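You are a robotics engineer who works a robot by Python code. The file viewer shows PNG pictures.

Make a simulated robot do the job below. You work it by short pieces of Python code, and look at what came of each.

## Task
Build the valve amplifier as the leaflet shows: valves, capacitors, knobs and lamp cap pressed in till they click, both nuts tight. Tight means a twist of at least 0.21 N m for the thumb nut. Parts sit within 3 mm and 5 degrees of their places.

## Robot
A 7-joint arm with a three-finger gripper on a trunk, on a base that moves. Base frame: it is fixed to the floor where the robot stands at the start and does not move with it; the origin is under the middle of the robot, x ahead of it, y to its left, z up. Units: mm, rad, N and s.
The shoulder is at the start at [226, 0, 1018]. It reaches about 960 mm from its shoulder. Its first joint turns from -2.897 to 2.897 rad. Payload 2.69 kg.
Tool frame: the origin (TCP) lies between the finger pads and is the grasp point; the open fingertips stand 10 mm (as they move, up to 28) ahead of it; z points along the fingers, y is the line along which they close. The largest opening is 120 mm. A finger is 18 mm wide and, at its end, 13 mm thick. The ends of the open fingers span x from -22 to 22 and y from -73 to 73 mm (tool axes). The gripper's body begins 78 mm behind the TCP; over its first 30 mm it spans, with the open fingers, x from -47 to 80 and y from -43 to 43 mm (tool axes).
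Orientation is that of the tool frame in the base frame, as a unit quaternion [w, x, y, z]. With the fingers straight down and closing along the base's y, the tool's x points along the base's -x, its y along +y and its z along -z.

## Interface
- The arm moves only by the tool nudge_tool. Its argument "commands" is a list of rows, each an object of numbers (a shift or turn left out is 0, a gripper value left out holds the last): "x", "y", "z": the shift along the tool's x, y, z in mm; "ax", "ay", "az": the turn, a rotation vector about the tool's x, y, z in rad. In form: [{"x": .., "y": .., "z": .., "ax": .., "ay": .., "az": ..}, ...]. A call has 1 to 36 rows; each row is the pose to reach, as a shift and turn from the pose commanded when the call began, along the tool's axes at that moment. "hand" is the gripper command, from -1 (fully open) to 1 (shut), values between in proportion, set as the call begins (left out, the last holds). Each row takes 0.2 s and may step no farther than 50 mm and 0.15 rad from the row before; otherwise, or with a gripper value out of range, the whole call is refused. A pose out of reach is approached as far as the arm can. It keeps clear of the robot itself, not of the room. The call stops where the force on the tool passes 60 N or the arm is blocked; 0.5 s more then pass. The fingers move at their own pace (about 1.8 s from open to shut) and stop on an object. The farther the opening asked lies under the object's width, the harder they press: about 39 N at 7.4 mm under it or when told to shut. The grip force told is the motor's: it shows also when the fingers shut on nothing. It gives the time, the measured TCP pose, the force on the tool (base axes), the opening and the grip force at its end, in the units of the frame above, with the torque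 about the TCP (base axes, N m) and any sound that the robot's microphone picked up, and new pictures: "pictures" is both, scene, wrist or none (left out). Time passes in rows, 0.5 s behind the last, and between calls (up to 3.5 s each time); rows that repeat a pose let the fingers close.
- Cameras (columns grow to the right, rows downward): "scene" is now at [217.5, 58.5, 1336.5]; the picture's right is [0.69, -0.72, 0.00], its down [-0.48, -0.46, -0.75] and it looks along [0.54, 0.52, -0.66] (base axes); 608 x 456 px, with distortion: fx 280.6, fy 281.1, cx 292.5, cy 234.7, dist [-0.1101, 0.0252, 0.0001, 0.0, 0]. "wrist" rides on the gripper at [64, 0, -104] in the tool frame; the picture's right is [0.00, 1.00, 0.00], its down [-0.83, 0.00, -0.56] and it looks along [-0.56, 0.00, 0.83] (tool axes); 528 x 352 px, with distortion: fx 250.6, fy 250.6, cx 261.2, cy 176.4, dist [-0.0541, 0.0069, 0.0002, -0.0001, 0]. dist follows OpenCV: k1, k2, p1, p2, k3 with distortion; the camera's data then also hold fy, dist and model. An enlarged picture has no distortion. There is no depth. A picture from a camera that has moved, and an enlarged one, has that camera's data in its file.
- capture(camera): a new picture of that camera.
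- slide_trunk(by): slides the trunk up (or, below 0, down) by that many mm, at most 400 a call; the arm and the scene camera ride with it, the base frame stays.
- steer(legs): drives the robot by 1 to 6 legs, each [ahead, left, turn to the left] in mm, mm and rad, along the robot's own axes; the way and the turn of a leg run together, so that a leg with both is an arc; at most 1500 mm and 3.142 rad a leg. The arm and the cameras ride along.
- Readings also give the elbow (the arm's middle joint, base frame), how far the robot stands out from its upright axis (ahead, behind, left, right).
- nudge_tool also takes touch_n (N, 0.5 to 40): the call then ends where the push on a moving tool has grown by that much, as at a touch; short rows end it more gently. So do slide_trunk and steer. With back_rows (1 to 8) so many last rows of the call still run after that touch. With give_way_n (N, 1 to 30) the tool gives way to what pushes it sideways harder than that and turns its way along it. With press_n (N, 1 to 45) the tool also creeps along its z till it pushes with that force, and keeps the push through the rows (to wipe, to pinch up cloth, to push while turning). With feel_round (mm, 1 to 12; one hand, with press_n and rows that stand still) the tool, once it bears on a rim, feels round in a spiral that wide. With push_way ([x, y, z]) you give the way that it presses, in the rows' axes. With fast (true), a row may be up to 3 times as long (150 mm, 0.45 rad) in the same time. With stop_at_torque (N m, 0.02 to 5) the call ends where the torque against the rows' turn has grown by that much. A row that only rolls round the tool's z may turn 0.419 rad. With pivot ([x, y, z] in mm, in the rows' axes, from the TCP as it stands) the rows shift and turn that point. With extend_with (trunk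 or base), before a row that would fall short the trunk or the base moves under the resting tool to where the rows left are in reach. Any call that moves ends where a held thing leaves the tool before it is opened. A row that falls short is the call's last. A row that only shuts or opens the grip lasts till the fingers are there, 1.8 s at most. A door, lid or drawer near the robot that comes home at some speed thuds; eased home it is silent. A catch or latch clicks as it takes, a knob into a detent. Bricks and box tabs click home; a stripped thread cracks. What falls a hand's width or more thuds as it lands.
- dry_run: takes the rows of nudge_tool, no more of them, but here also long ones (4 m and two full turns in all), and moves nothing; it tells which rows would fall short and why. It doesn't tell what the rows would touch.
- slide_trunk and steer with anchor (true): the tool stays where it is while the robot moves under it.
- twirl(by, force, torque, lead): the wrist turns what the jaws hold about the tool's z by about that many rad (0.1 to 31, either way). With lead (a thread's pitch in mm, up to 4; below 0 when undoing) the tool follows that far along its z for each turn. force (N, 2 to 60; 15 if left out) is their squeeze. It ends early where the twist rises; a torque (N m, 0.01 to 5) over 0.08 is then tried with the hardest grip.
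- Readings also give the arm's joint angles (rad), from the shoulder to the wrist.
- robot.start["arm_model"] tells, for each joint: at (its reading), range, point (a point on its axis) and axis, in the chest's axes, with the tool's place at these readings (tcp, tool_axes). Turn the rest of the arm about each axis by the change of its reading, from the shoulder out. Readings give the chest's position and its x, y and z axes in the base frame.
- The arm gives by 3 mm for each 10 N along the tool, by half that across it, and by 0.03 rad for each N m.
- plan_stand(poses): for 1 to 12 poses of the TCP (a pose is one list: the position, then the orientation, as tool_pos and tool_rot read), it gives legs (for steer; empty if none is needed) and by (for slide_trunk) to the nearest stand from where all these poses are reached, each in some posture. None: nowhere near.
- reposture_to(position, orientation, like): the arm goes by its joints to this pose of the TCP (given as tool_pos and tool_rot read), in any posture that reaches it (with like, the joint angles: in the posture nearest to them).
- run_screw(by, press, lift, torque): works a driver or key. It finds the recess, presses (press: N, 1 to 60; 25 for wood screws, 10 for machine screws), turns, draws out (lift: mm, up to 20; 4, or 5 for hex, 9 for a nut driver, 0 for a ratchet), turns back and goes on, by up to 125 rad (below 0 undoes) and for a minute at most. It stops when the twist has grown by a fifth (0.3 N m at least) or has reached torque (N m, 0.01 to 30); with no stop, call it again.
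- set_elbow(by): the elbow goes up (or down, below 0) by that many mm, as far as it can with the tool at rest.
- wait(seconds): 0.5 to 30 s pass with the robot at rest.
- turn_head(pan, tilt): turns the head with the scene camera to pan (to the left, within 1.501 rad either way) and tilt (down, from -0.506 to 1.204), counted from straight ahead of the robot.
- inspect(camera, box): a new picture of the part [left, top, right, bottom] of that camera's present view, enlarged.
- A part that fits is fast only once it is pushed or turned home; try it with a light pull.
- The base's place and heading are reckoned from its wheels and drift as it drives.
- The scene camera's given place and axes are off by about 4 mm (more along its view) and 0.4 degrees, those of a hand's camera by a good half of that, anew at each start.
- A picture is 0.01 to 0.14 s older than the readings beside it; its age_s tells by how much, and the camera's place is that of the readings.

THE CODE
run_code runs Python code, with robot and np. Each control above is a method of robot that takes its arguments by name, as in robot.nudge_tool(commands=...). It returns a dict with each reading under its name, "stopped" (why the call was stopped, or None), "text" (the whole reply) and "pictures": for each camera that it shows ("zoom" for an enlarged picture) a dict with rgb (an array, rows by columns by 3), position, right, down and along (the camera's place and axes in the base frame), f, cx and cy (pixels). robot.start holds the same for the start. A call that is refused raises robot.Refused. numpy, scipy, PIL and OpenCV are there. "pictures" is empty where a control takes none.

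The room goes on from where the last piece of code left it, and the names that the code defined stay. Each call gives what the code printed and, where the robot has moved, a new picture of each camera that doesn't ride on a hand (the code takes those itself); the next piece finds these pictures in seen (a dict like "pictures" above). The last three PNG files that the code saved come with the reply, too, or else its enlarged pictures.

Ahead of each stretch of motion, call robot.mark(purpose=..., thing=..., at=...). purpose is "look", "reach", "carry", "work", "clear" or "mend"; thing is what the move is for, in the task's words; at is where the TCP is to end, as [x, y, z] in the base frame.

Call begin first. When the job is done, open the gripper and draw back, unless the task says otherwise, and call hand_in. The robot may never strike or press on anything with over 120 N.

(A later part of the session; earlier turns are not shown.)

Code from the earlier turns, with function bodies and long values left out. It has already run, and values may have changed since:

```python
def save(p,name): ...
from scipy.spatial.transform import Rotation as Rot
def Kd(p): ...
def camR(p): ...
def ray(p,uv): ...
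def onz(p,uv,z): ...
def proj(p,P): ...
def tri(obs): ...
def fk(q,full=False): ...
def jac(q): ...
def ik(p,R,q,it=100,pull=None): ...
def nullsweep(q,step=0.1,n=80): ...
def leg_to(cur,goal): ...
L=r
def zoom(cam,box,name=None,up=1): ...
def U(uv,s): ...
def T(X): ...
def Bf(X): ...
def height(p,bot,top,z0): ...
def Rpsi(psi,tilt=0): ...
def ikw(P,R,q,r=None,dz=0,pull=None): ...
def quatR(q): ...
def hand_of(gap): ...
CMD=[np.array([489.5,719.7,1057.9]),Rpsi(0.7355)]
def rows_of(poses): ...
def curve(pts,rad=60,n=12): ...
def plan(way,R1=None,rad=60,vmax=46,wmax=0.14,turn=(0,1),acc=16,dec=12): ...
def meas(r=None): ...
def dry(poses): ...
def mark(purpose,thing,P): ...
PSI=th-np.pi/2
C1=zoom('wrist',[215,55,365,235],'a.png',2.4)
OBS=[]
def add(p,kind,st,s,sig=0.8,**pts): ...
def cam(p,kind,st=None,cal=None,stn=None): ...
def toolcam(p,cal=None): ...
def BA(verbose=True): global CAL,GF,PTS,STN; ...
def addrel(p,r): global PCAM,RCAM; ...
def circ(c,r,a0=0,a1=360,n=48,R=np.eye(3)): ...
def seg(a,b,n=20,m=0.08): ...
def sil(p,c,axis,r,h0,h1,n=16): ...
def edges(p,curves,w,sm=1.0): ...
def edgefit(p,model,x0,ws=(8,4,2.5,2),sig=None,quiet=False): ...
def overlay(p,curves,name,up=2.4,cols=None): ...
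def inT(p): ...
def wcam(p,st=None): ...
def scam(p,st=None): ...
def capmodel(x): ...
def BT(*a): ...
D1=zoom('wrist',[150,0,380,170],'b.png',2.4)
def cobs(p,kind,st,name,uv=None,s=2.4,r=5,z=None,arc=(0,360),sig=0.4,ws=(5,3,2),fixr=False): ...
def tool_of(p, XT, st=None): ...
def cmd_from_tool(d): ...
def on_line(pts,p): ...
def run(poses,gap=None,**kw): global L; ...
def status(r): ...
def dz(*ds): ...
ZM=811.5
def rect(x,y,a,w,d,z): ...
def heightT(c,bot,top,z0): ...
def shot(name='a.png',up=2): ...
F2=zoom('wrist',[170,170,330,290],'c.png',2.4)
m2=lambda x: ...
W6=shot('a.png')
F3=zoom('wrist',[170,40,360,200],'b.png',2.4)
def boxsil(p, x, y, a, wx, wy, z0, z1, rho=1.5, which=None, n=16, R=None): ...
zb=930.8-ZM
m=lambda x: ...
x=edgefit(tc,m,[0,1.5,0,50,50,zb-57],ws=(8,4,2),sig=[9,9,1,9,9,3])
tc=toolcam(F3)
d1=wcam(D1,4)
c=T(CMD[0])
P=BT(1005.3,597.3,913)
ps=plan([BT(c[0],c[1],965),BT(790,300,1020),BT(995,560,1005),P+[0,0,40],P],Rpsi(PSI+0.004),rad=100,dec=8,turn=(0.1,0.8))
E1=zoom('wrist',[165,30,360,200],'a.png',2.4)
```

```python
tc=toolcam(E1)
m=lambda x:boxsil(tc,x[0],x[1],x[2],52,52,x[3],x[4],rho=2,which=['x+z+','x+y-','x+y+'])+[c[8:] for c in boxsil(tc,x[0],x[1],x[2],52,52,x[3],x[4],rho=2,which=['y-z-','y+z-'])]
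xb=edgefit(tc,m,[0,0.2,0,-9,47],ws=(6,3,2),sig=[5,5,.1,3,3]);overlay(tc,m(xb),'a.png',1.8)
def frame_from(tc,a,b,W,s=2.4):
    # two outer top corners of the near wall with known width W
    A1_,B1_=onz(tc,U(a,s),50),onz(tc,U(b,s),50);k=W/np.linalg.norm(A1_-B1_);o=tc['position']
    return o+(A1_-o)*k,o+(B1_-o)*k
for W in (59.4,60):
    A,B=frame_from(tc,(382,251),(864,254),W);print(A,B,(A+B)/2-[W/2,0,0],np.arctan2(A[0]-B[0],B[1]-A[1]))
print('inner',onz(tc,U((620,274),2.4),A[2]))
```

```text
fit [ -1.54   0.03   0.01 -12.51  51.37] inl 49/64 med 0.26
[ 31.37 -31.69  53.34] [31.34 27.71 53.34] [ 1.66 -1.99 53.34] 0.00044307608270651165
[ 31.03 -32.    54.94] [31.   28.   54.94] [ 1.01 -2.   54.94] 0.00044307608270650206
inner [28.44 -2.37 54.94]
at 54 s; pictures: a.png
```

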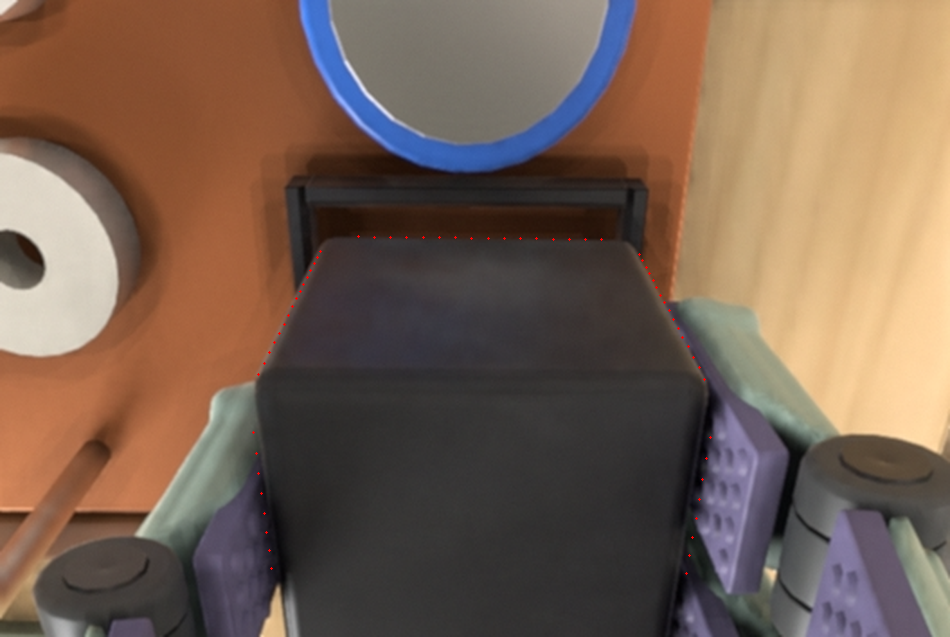

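```python
P0=cmd_from_tool([1.4,-2.1,2]);R=CMD[1]
ps=[(P0,R)]+[(P0-[0,0,d],R) for d in (4,8,12,15,18,21,23)]
mark('carry','black transformer',P0-[0,0,16])
r=run(ps,touch_n=10)
E1=zoom('wrist',[165,30,360,200],'a.png',1.6)
E2=zoom('scene',[80,215,160,285],'b.png',1.5)
```

```text
t 55.6 T [1004.1  598.2  897.7] meas-cmd [ 0.9 -0.5  0. ] rot [ 0. -7.  2.] F [ 2.5 -1.1 -4. ] M [ 0.06 -0.07  0.  ] gap 52.1 grip 38.6 trunk 16.0 q [-0.46  1.7   1.42  1.31 -1.65 -1.74  1.06]
  >> stopped in row 7: the force on the tool changed by as much as was asked; the commanded pose now lies on the row's line, as far along as the tool got
at 56 s; pictures: scene, a.png, b.png
```

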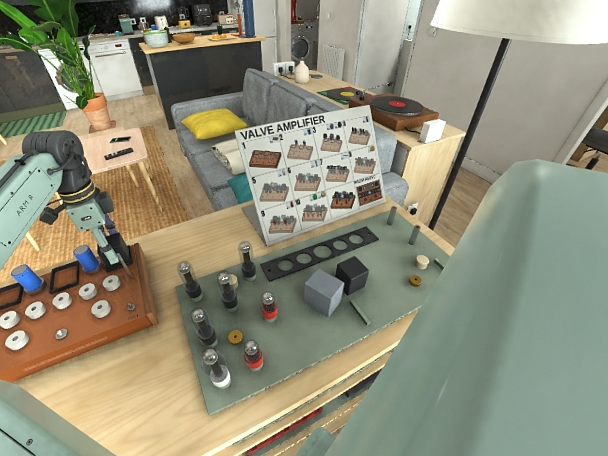

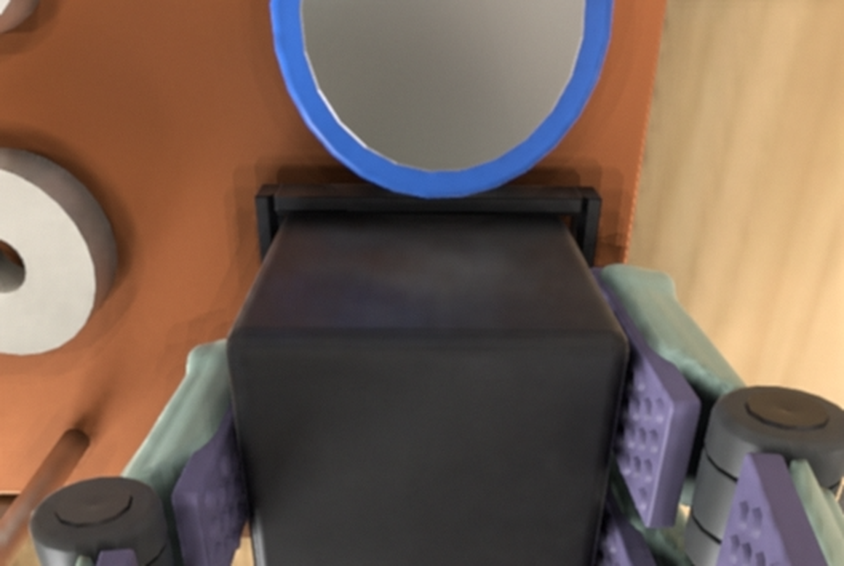

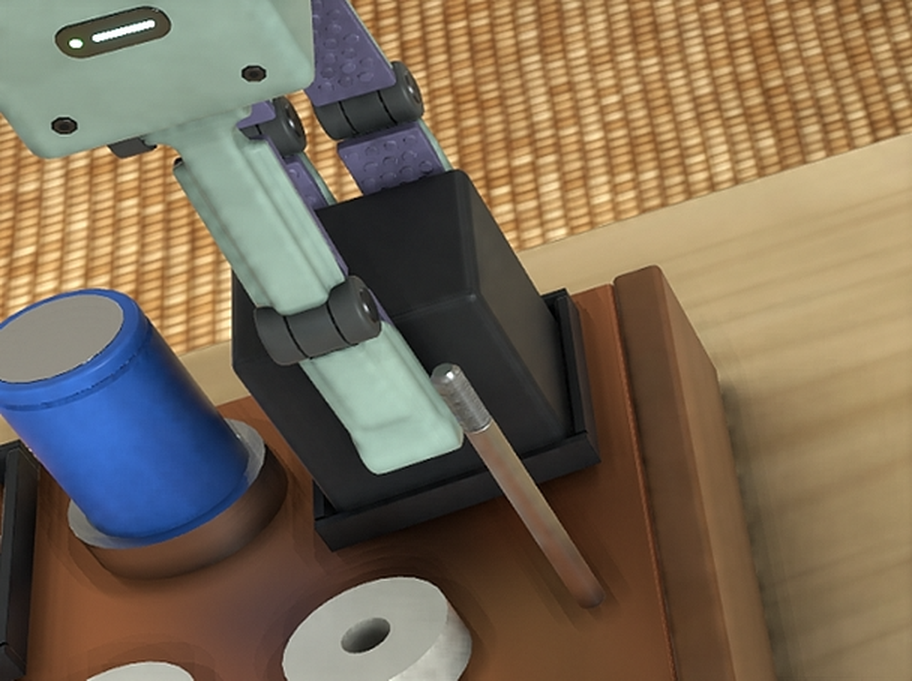

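```python
mark('clear','black transformer',CMD[0])
r=run(dz(0),gap=76)
c=T(CMD[0]);P=BT(707.5,129,925)
mark('reach','black transformer',P)
ps=plan([BT(c[0],c[1],985),BT(800,330,1000),BT(710,150,960),P],Rpsi(PSI+np.radians(1.2)),rad=80);print(len(ps))
r=run(ps)
F4=zoom('wrist',[170,40,360,200],'b.png',2.4);addrel(F4,L)
tc=toolcam(F4);zb=926-ZM
m=lambda x:boxsil(tc,x[0],x[1],x[2],51.4,51.4,x[3],zb)
x=edgefit(tc,m,[0,0,0,zb-57],ws=(10,5,2),sig=[9,9,1,2]);overlay(tc,m(x),'b.png',1.8)
```

```text
t 56.9 T [1004.5  598.5  898.4] meas-cmd [ 1.3 -0.2  0.7] rot [-1. -6. -0.] F [ 0.3 -0.2 -0.8] M [ 0.    0.   -0.03] gap 75.7 grip 0.0 trunk 16.0 q [-0.46  1.69  1.42  1.31 -1.65 -1.74  1.06]
17
t 60.7 T [707.5 128.1 922.1] meas-cmd [ 0.  -0.9 -2.9] rot [3. 2. 1.] F [-0.  -0.3  0. ] M [0.02 0.01 0.03] gap 75.7 grip 0.1 trunk 16.0 q [ 0.3   1.87  1.45  1.81 -1.89 -1.62 -0.24]
   fit [-0.18 -0.21  0.   54.51] inl 81/96 med 0.33
at 61 s; pictures: scene, b.png
```

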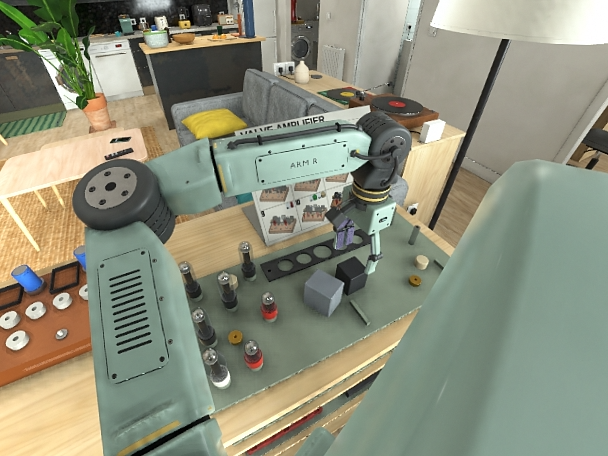

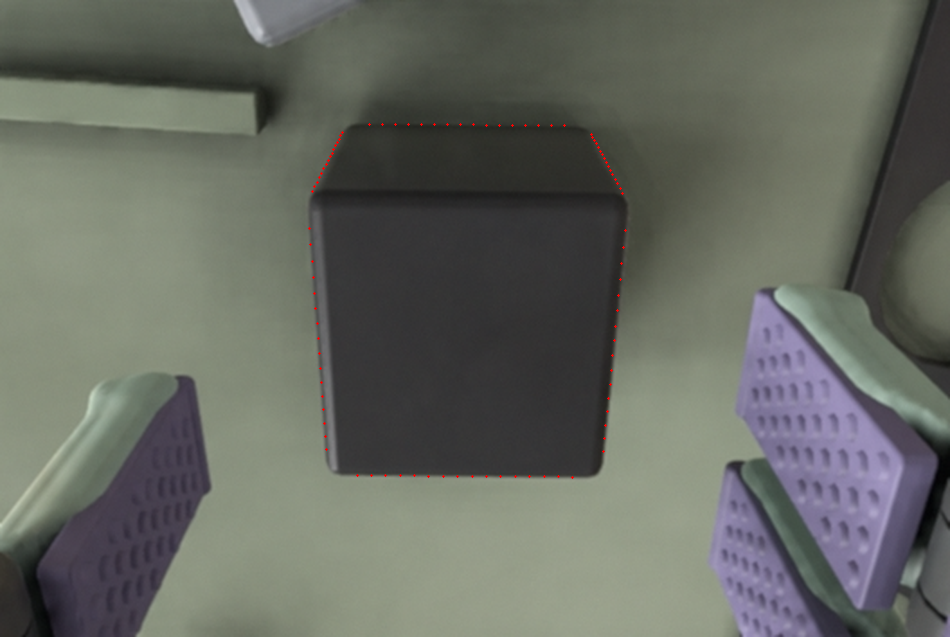

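```python
def sync(k=(0.4,0.4,0.7)): CMD[0]=CMD[0]+(meas()[0]-CMD[0])*np.array(k)
sync()
P=cmd_from_tool([x[0],x[1],x[3]+9]);print(T(P))
mark('reach','black transformer',P)
r=run(plan([P],vmax=30,dec=6))
r=run(dz(0),gap=38)
c=T(CMD[0]);P=BT(1002.5,844.5,914)
ps=plan([BT(c[0],c[1],965),BT(800,420,1020),BT(975,810,990),P+[0,0,45],P],Rpsi(PSI+0.004),rad=90,dec=8);print(len(ps));dry(ps)
mark('carry','black transformer',P)
r=run(ps)
E1=zoom('wrist',[165,30,360,200],'a.png',2.4);addrel(E1,L)
E2=zoom('scene',[0,240,80,320],'b.png',1.5)
```

```text
[707.31 128.44 859.46]
t 62.2 T [707.4 127.7 862. ] meas-cmd [ 0.1 -0.8  2.5] rot [2. 1. 1.] F [0.1 0.8 0.3] M [-0.02  0.01 -0.02] gap 75.7 grip 0.0 trunk 16.0 q [ 0.3   1.81  1.55  1.86 -1.81 -1.52 -0.26]
t 63.1 T [707.7 128.9 861.1] meas-cmd [0.3 0.4 1.6] rot [1. 3. 1.] F [-0.3 -0.   0.3] M [-0.02  0.07 -0.01] gap 52.0 grip 33.9 trunk 16.0 q [ 0.3   1.81  1.55  1.86 -1.81 -1.52 -0.26]
24
every row is in reach
t 68.5 T [1003.7  843.8  914.3] meas-cmd [ 1.2 -0.7  0.3] rot [2. 1. 5.] F [ 0.5 -0.3 -6.8] M [-0.03 -0.01 -0.01] gap 52.0 grip 39.5 trunk 16.0 q [-0.52  1.73  1.45  0.72 -1.58 -1.77  1.72]
at 68 s; pictures: scene, a.png, b.png
```

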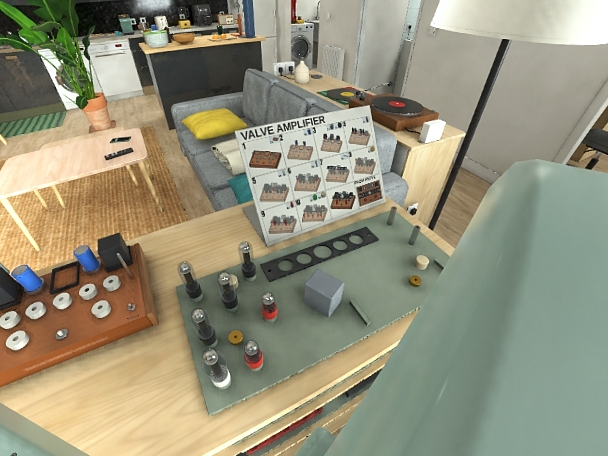

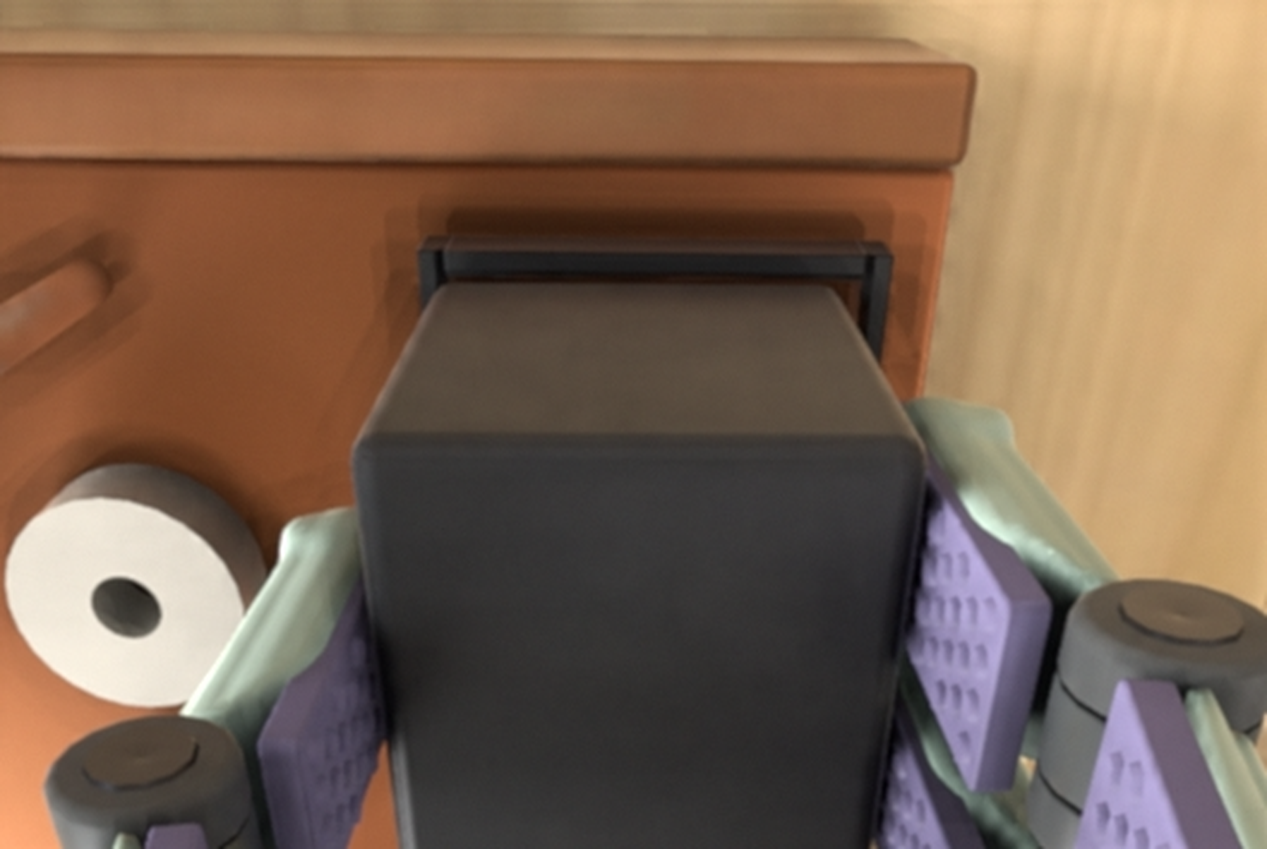

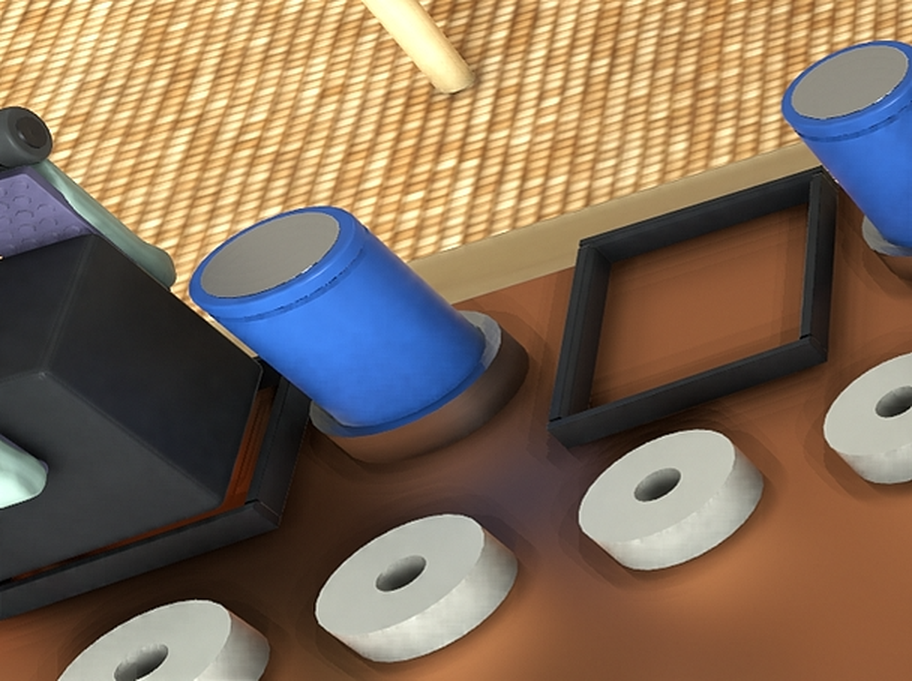

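```python
tc=toolcam(E1)
A,B=frame_from(tc,(418,251),(892,256),60);fc=(A+B)/2-[30,0,0];print(A,B,fc)
m=lambda x:boxsil(tc,x[0],x[1],x[2],51.4,51.4,x[3],x[3]+57,rho=2,which=['x+z+','x+y-','x+y+'])+[c[8:] for c in boxsil(tc,x[0],x[1],x[2],51.4,51.4,x[3],x[3]+57,rho=2,which=['y-z-','y+z-'])]
xb=edgefit(tc,m,[1.5,0.2,0,-6],ws=(6,3,2),sig=[5,5,.1,3]);overlay(tc,m(xb),'c.png',1.5)
cobs(E1,'w',7,'L1',(126,607),r=4.8)
d=fc[:2]-xb[:2];print(d);assert np.abs(d).max()<3.5
P0=cmd_from_tool([d[0],d[1],0.5]);R=CMD[1]
ps=[(P0,R),(P0-[0,0,1],R)]+[(P0-[0,0,d],R) for d in (4,8,11,14,17,20)]
mark('carry','black transformer',P0-[0,0,14])
r=run(ps,touch_n=10)
E1=zoom('wrist',[165,30,360,200],'a.png',1.5)
E2=zoom('scene',[0,240,80,320],'b.png',1.5)
```

```text
[ 30.68 -28.04  57.65] [30.41 31.95 57.65] [ 0.55  1.95 57.65]
   fit [ 2.11 -0.38 -0.   -1.67] inl 58/64 med 0.13
L1 w 7 [928.5  826.75   4.87] 860.7
[-1.56  2.34]
t 70.5 T [1006.2  844.1  906.2] meas-cmd [1.3 1.1 0. ] rot [ 3. -1.  2.] F [ 0.1 -0.  -4.8] M [ 0.04 -0.07 -0.05] gap 52.0 grip 39.2 trunk 15.0 q [-0.52  1.71  1.45  0.72 -1.57 -1.75  1.71]
  >> stopped in row 8: the force on the tool changed by as much as was asked; the commanded pose now lies on the row's line, as far along as the tool got
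at 70 s; pictures: scene, c.png, a.png, b.png
```

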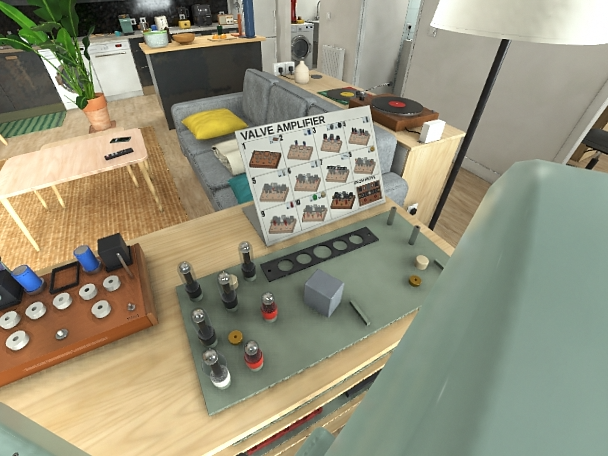

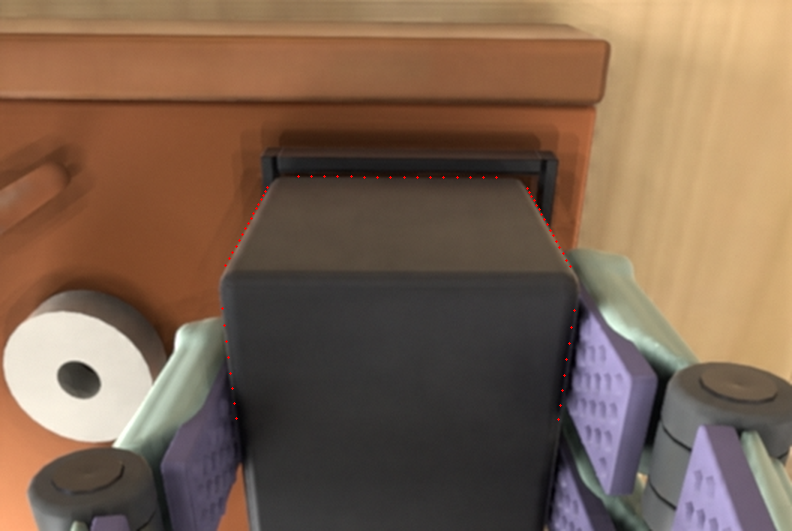

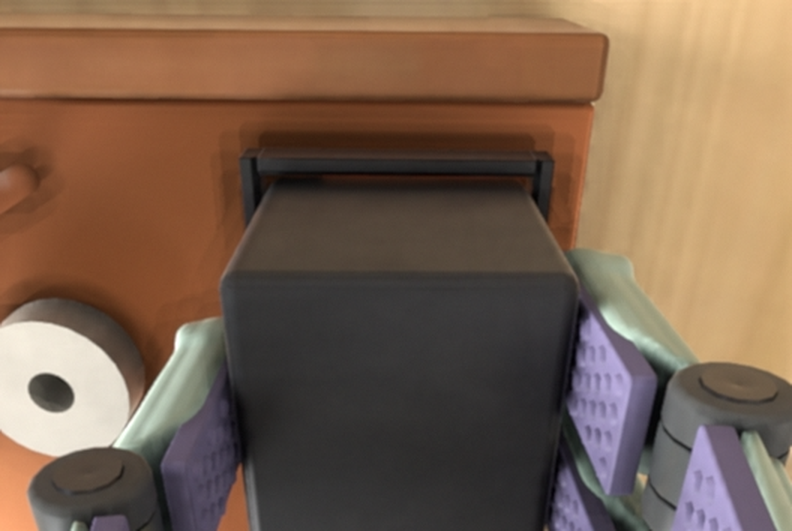

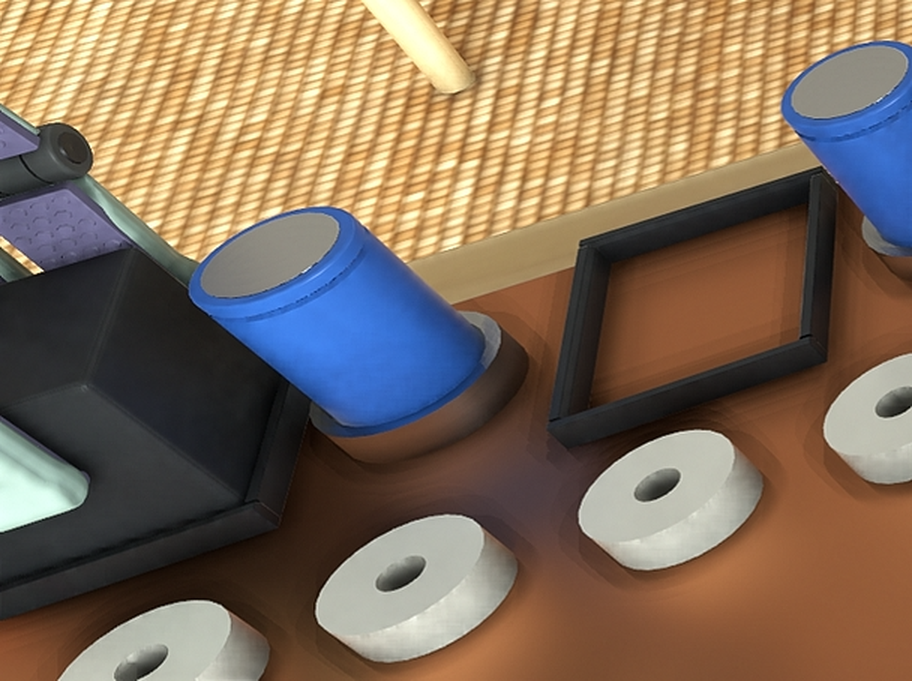

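```python
tc=toolcam(E1)
A,B=frame_from(tc,(240,156),(553,160),60,1.5);print('frame top z',A[2])
m=lambda x:boxsil(tc,x[0],x[1],x[2],51.4,51.4,x[3],x[3]+57,rho=2,which=['x+y-','x+y+'])+[c[8:] for c in boxsil(tc,x[0],x[1],x[2],51.4,51.4,x[3],x[3]+57,rho=2,which=['y-z-','y+z-'])]
xb=edgefit(tc,m,[2,-0.3,0,-1.7],ws=(4,2),sig=[5,5,.1,3]);print('bottom below frame top',xb[3]+57-A[2])
assert xb[3]+57-A[2]>4.5
mark('clear','black transformer',CMD[0])
r=run(dz(0),gap=88)
c=T(CMD[0]);P=BT(695,213,940)
mark('reach','grey transformer',P)
ps=plan([BT(c[0],c[1],985),BT(790,420,1000),BT(700,235,975),P],Rpsi(PSI+np.radians(24)),rad=80,turn=(0.2,0.95));print(len(ps))
r=run(ps);sync()
F4=zoom('wrist',[160,30,370,200],'b.png',2.4);addrel(F4,L)
tc=toolcam(F4);zb=CMD[0][2]-ZM
m=lambda x:boxsil(tc,x[0],x[1],x[2],x[4],x[5],x[3],zb)
x=edgefit(tc,m,[0,0,0,zb-68,51,66],ws=(10,5,2),sig=[9,9,1,2,3,3]);overlay(tc,m(x),'b.png',1.8)
E2=zoom('scene',[0,230,160,330],'a.png',2)
```

```text
frame top z 48.966826167724335
   fit [ 2.14 -0.52  0.02 -2.63] inl 41/48 med 0.15
bottom below frame top 5.407687094745718
t 71.5 T [1004.3  841.2  905.1] meas-cmd [-0.6 -1.8 -1.1] rot [ 3. -1.  2.] F [ 0.1  0.  -0.8] M [ 0.02 -0.01  0.04] gap 87.6 grip 0.1 trunk 15.0 q [-0.53  1.71  1.45  0.73 -1.57 -1.75  1.71]
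20
t 75.9 T [694.9 214.4 940.8] meas-cmd [-0.1  1.4  0.8] rot [ 3.  0. -2.] F [-0.4 -0.6 -0.7] M [-0.01  0.   -0.02] gap 87.6 grip 0.1 trunk 15.0 q [ 0.05  1.92  1.35  2.04 -1.98 -1.61 -0.62]
   fit [-0.49 -0.44 -0.01 60.34 50.54 64.82] inl 89/96 med 0.05
at 76 s; pictures: scene, b.png, a.png
```

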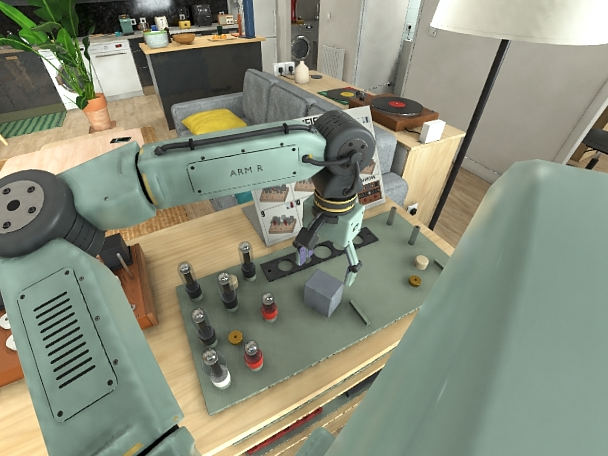

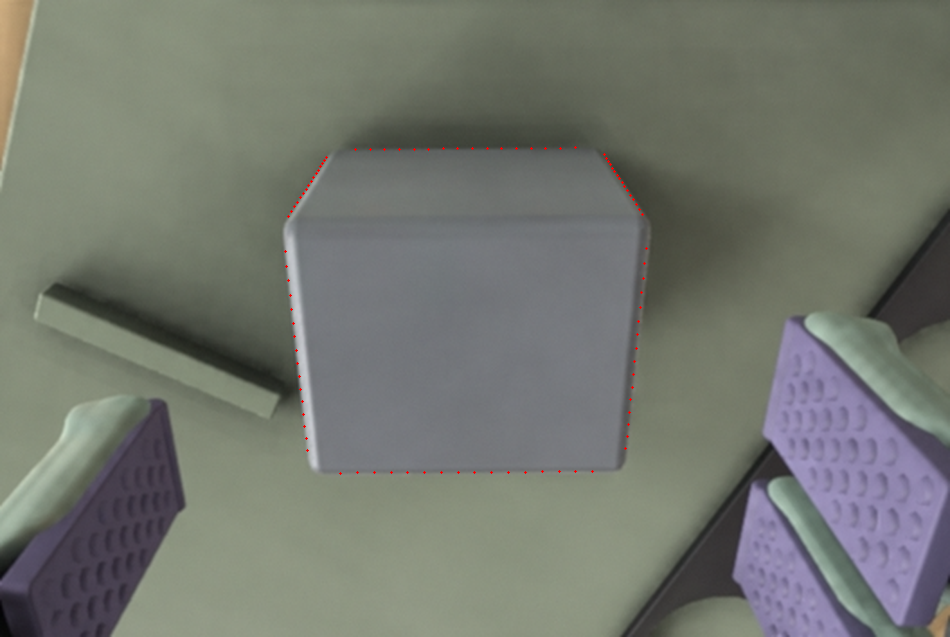

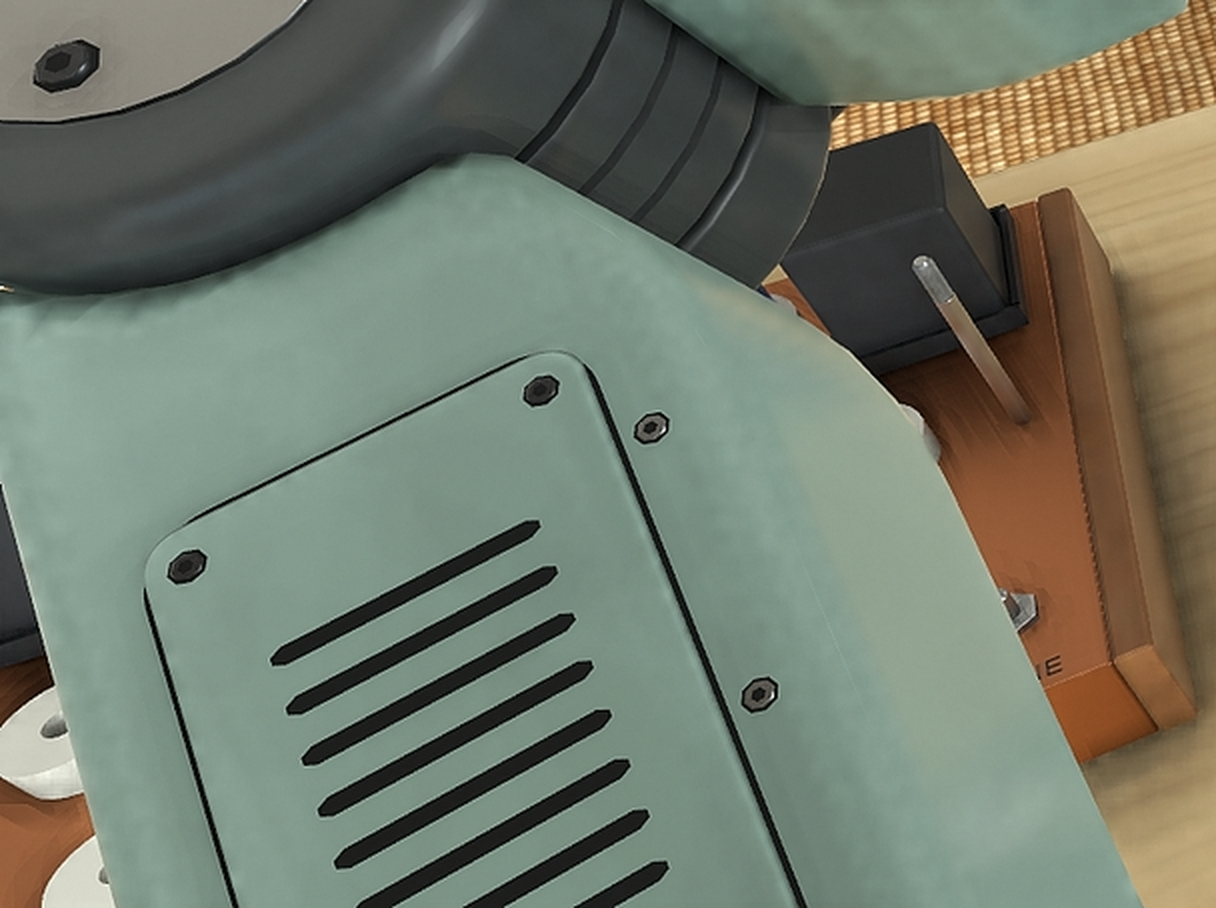

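```python
P=cmd_from_tool([x[0],x[1],x[3]+15]);R=CMD[1]@Rot.from_rotvec([0,0,x[2]]).as_matrix();print(T(P))
mark('reach','grey transformer',P)
r=run(plan([P],R,vmax=30,dec=6))
r=run(dz(0,0),gap=45)
c=T(CMD[0]);P=BT(1003.3,720.7,925)
ps=plan([BT(c[0],c[1],975),BT(800,420,1030),BT(1000,715,1005),P],Rpsi(PSI+0.004),rad=60,acc=6,dec=7,vmax=42,turn=(0.12,0.8));print(len(ps))
mark('carry','grey transformer',P)
r=run(ps)
E1=zoom('wrist',[165,30,360,200],'a.png',2.4);addrel(E1,L)
E2=zoom('scene',[10,225,100,305],'b.png',1.5)
```

```text
[694.77 212.94 865.22]
t 77.4 T [694.4 212.8 863.6] meas-cmd [-0.4 -0.1 -1.6] rot [ 3.  3. -6.] F [-0.5  0.1  0.6] M [-0.01 -0.02 -0.01] gap 87.6 grip 0.1 trunk 15.0 q [ 0.06  1.83  1.5   2.1  -1.83 -1.5  -0.67]
t 78.8 T [695.5 213.6 863.8] meas-cmd [ 0.7  0.6 -1.4] rot [ 1.  1. -6.] F [ 1.5 -0.3  0.3] M [ 0.14 -0.07 -0.03] gap 65.8 grip 38.7 trunk 15.0 q [ 0.06  1.83  1.5   2.1  -1.83 -1.5  -0.67]
24
t 84.6 T [1002.   721.3  921.8] meas-cmd [-1.3  0.6 -3.2] rot [ 0.  0. -0.] F [ -0.7   0.8 -11. ] M [ 0.03 -0.01  0.04] gap 65.8 grip 38.6 trunk 15.0 q [-0.56  1.75  1.45  1.11 -1.68 -1.75  1.35]
at 85 s; pictures: scene, a.png, b.png
```

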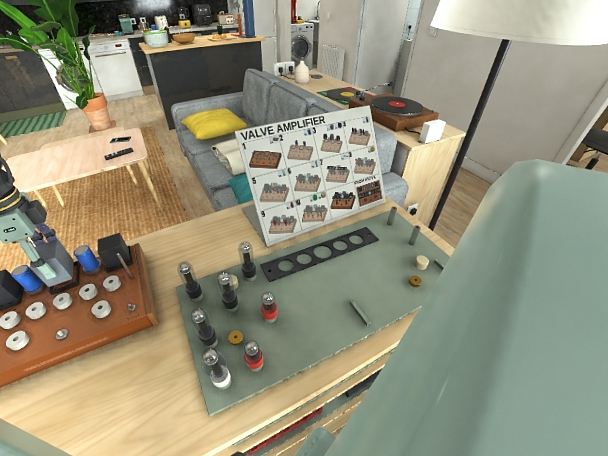

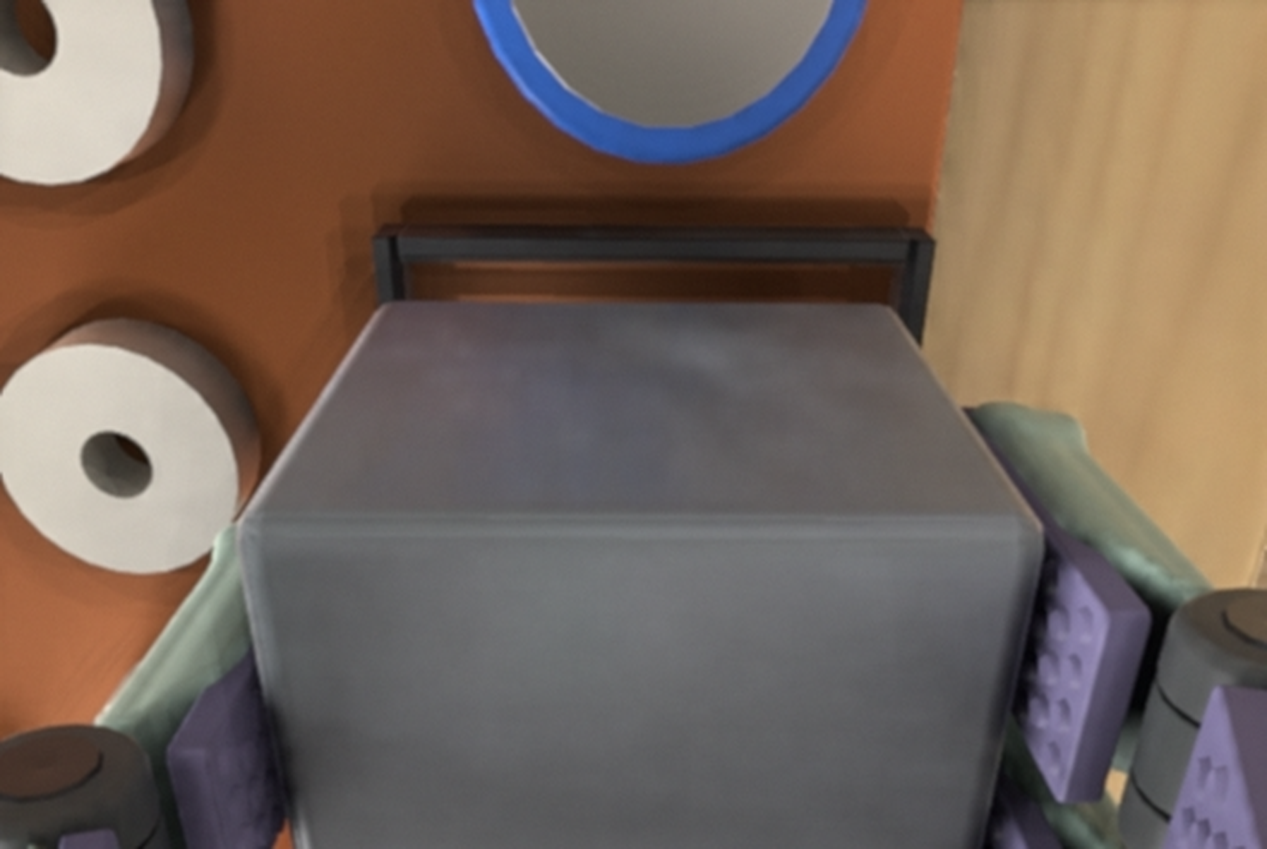

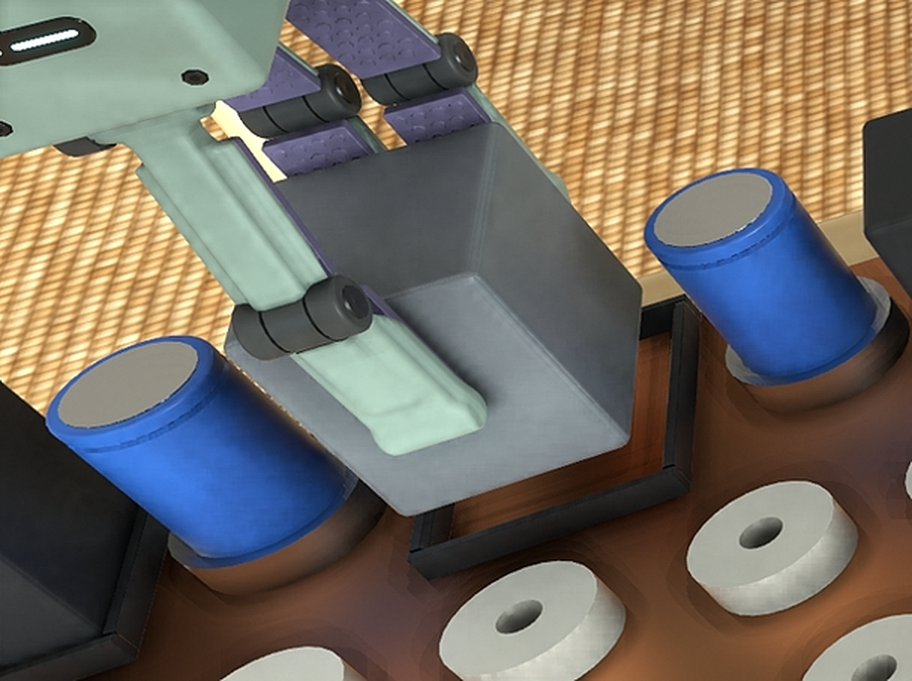

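```python
tc=toolcam(E1)
A,B=frame_from(tc,(374,238),(935,240),74);fc=(A+B)/2-[30,0,0];print(A,B,fc)
m=lambda x:boxsil(tc,x[0],x[1],x[2],51.4,65.5,x[3],x[3]+69,rho=2,which=['x+z+','x+y-','x+y+'])+[c[8:] for c in boxsil(tc,x[0],x[1],x[2],51.4,65.5,x[3],x[3]+69,rho=2,which=['y-z-','y+z-'])]
xb=edgefit(tc,m,[0,0,0,-16],ws=(8,4,2),sig=[5,5,.1,3]);overlay(tc,m(xb),'c.png',1.5)
cobs(E1,'w',8,'C',(116,464),r=4.8)
d=fc[:2]-xb[:2];print(d);assert np.abs(d).max()<3.5
P0=cmd_from_tool([d[0],d[1],4]);R=CMD[1]
ps=[(P0,R)]+[(P0-[0,0,d],R) for d in (5,10,14,17,20,23,26)]
mark('carry','grey transformer',P0-[0,0,19])
r=run(ps,touch_n=14)
E1=zoom('wrist',[165,30,360,200],'a.png',1.5)
E2=zoom('scene',[0,220,140,320],'b.png',2)
```

```text
[ 30.49 -34.95  65.67] [30.66 39.05 65.67] [ 0.57  2.05 65.67]
   fit [  0.35  -0.25   0.   -15.84] inl 53/64 med 0.21
C w 8 [928.84 721.63   4.91] 860.7
[0.22 2.3 ]
t 87.0 T [1005.5  720.7  902.2] meas-cmd [-0.1 -0.2  0. ] rot [ 2.  1. -2.] F [-2.9  0.5 -6.8] M [ 0.03  0.05 -0.06] gap 65.8 grip 39.1 trunk 15.0 q [-0.56  1.72  1.47  1.12 -1.66 -1.73  1.35]
  >> stopped in row 8: the force on the tool changed by as much as was asked; the commanded pose now lies on the row's line, as far along as the tool got
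at 87 s; pictures: scene, c.png, a.png, b.png
```

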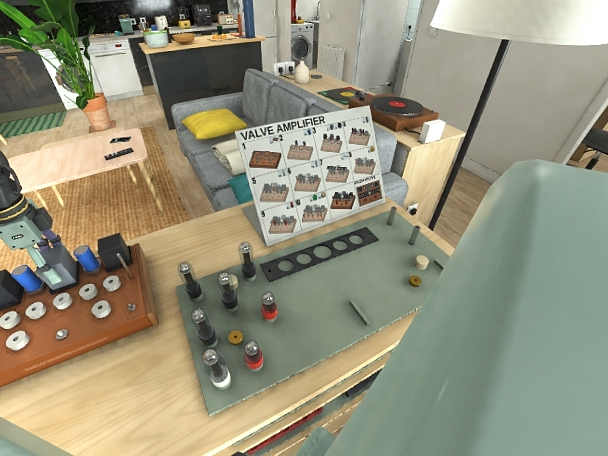

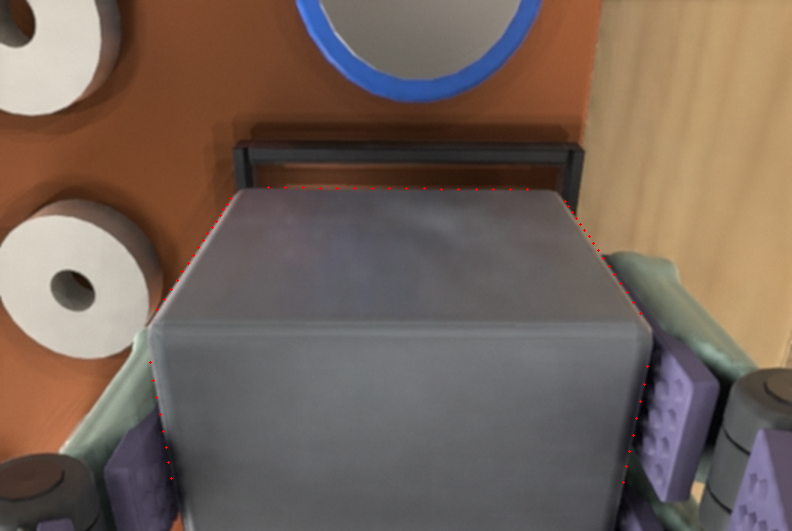

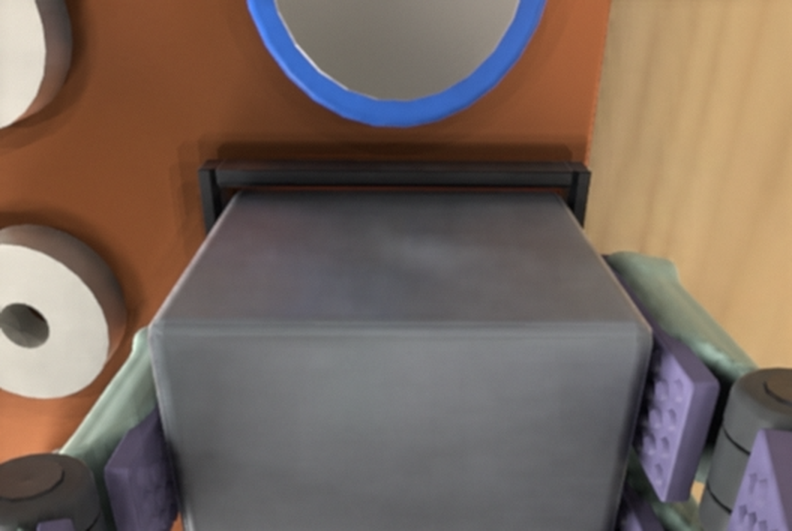

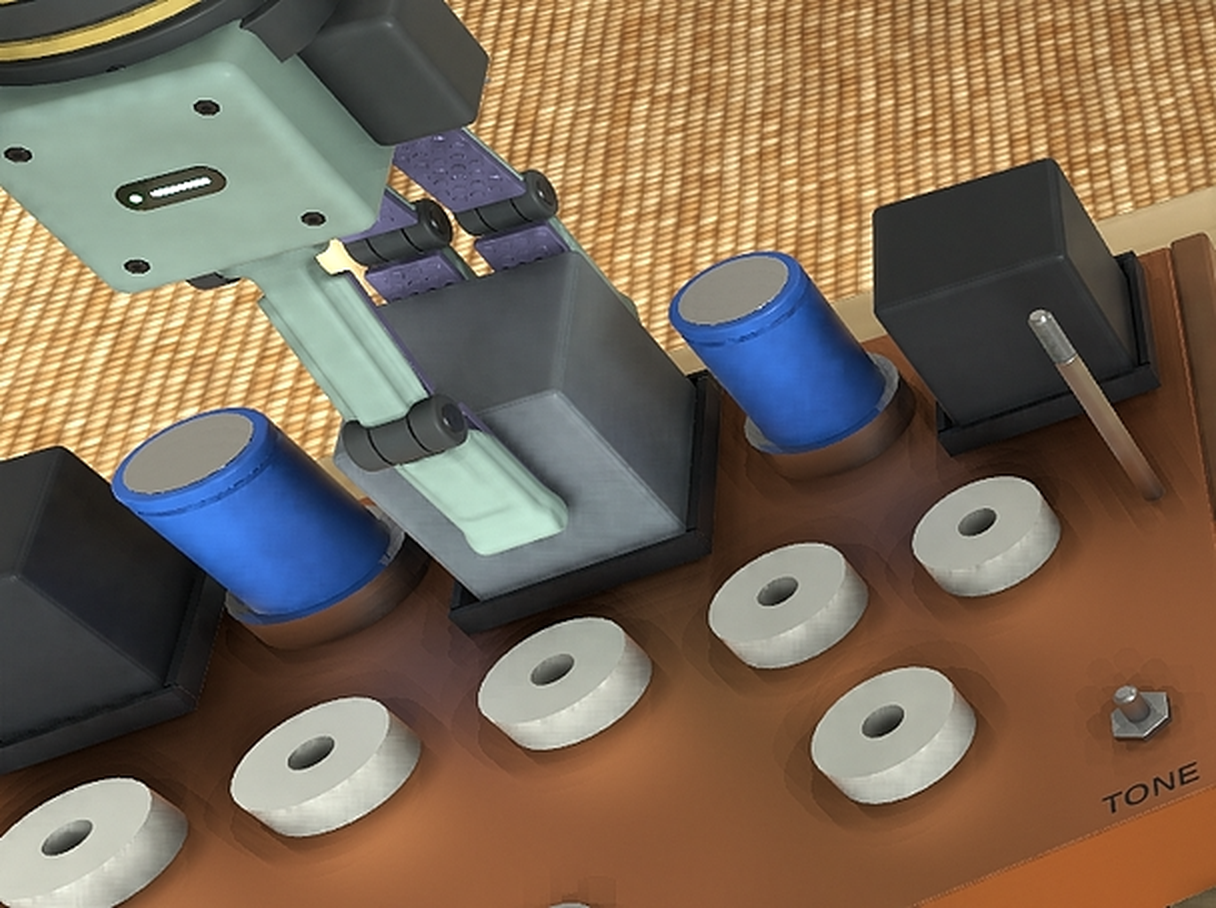

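```python
V1=zoom('scene',[165,232,275,315],'a.png',2)
V2=zoom('scene',[178,300,290,395],'b.png',2)
V3=zoom('scene',[215,265,300,330],'c.png',1.5)
```

```text
at 87 s; pictures: a.png, b.png, c.png
```

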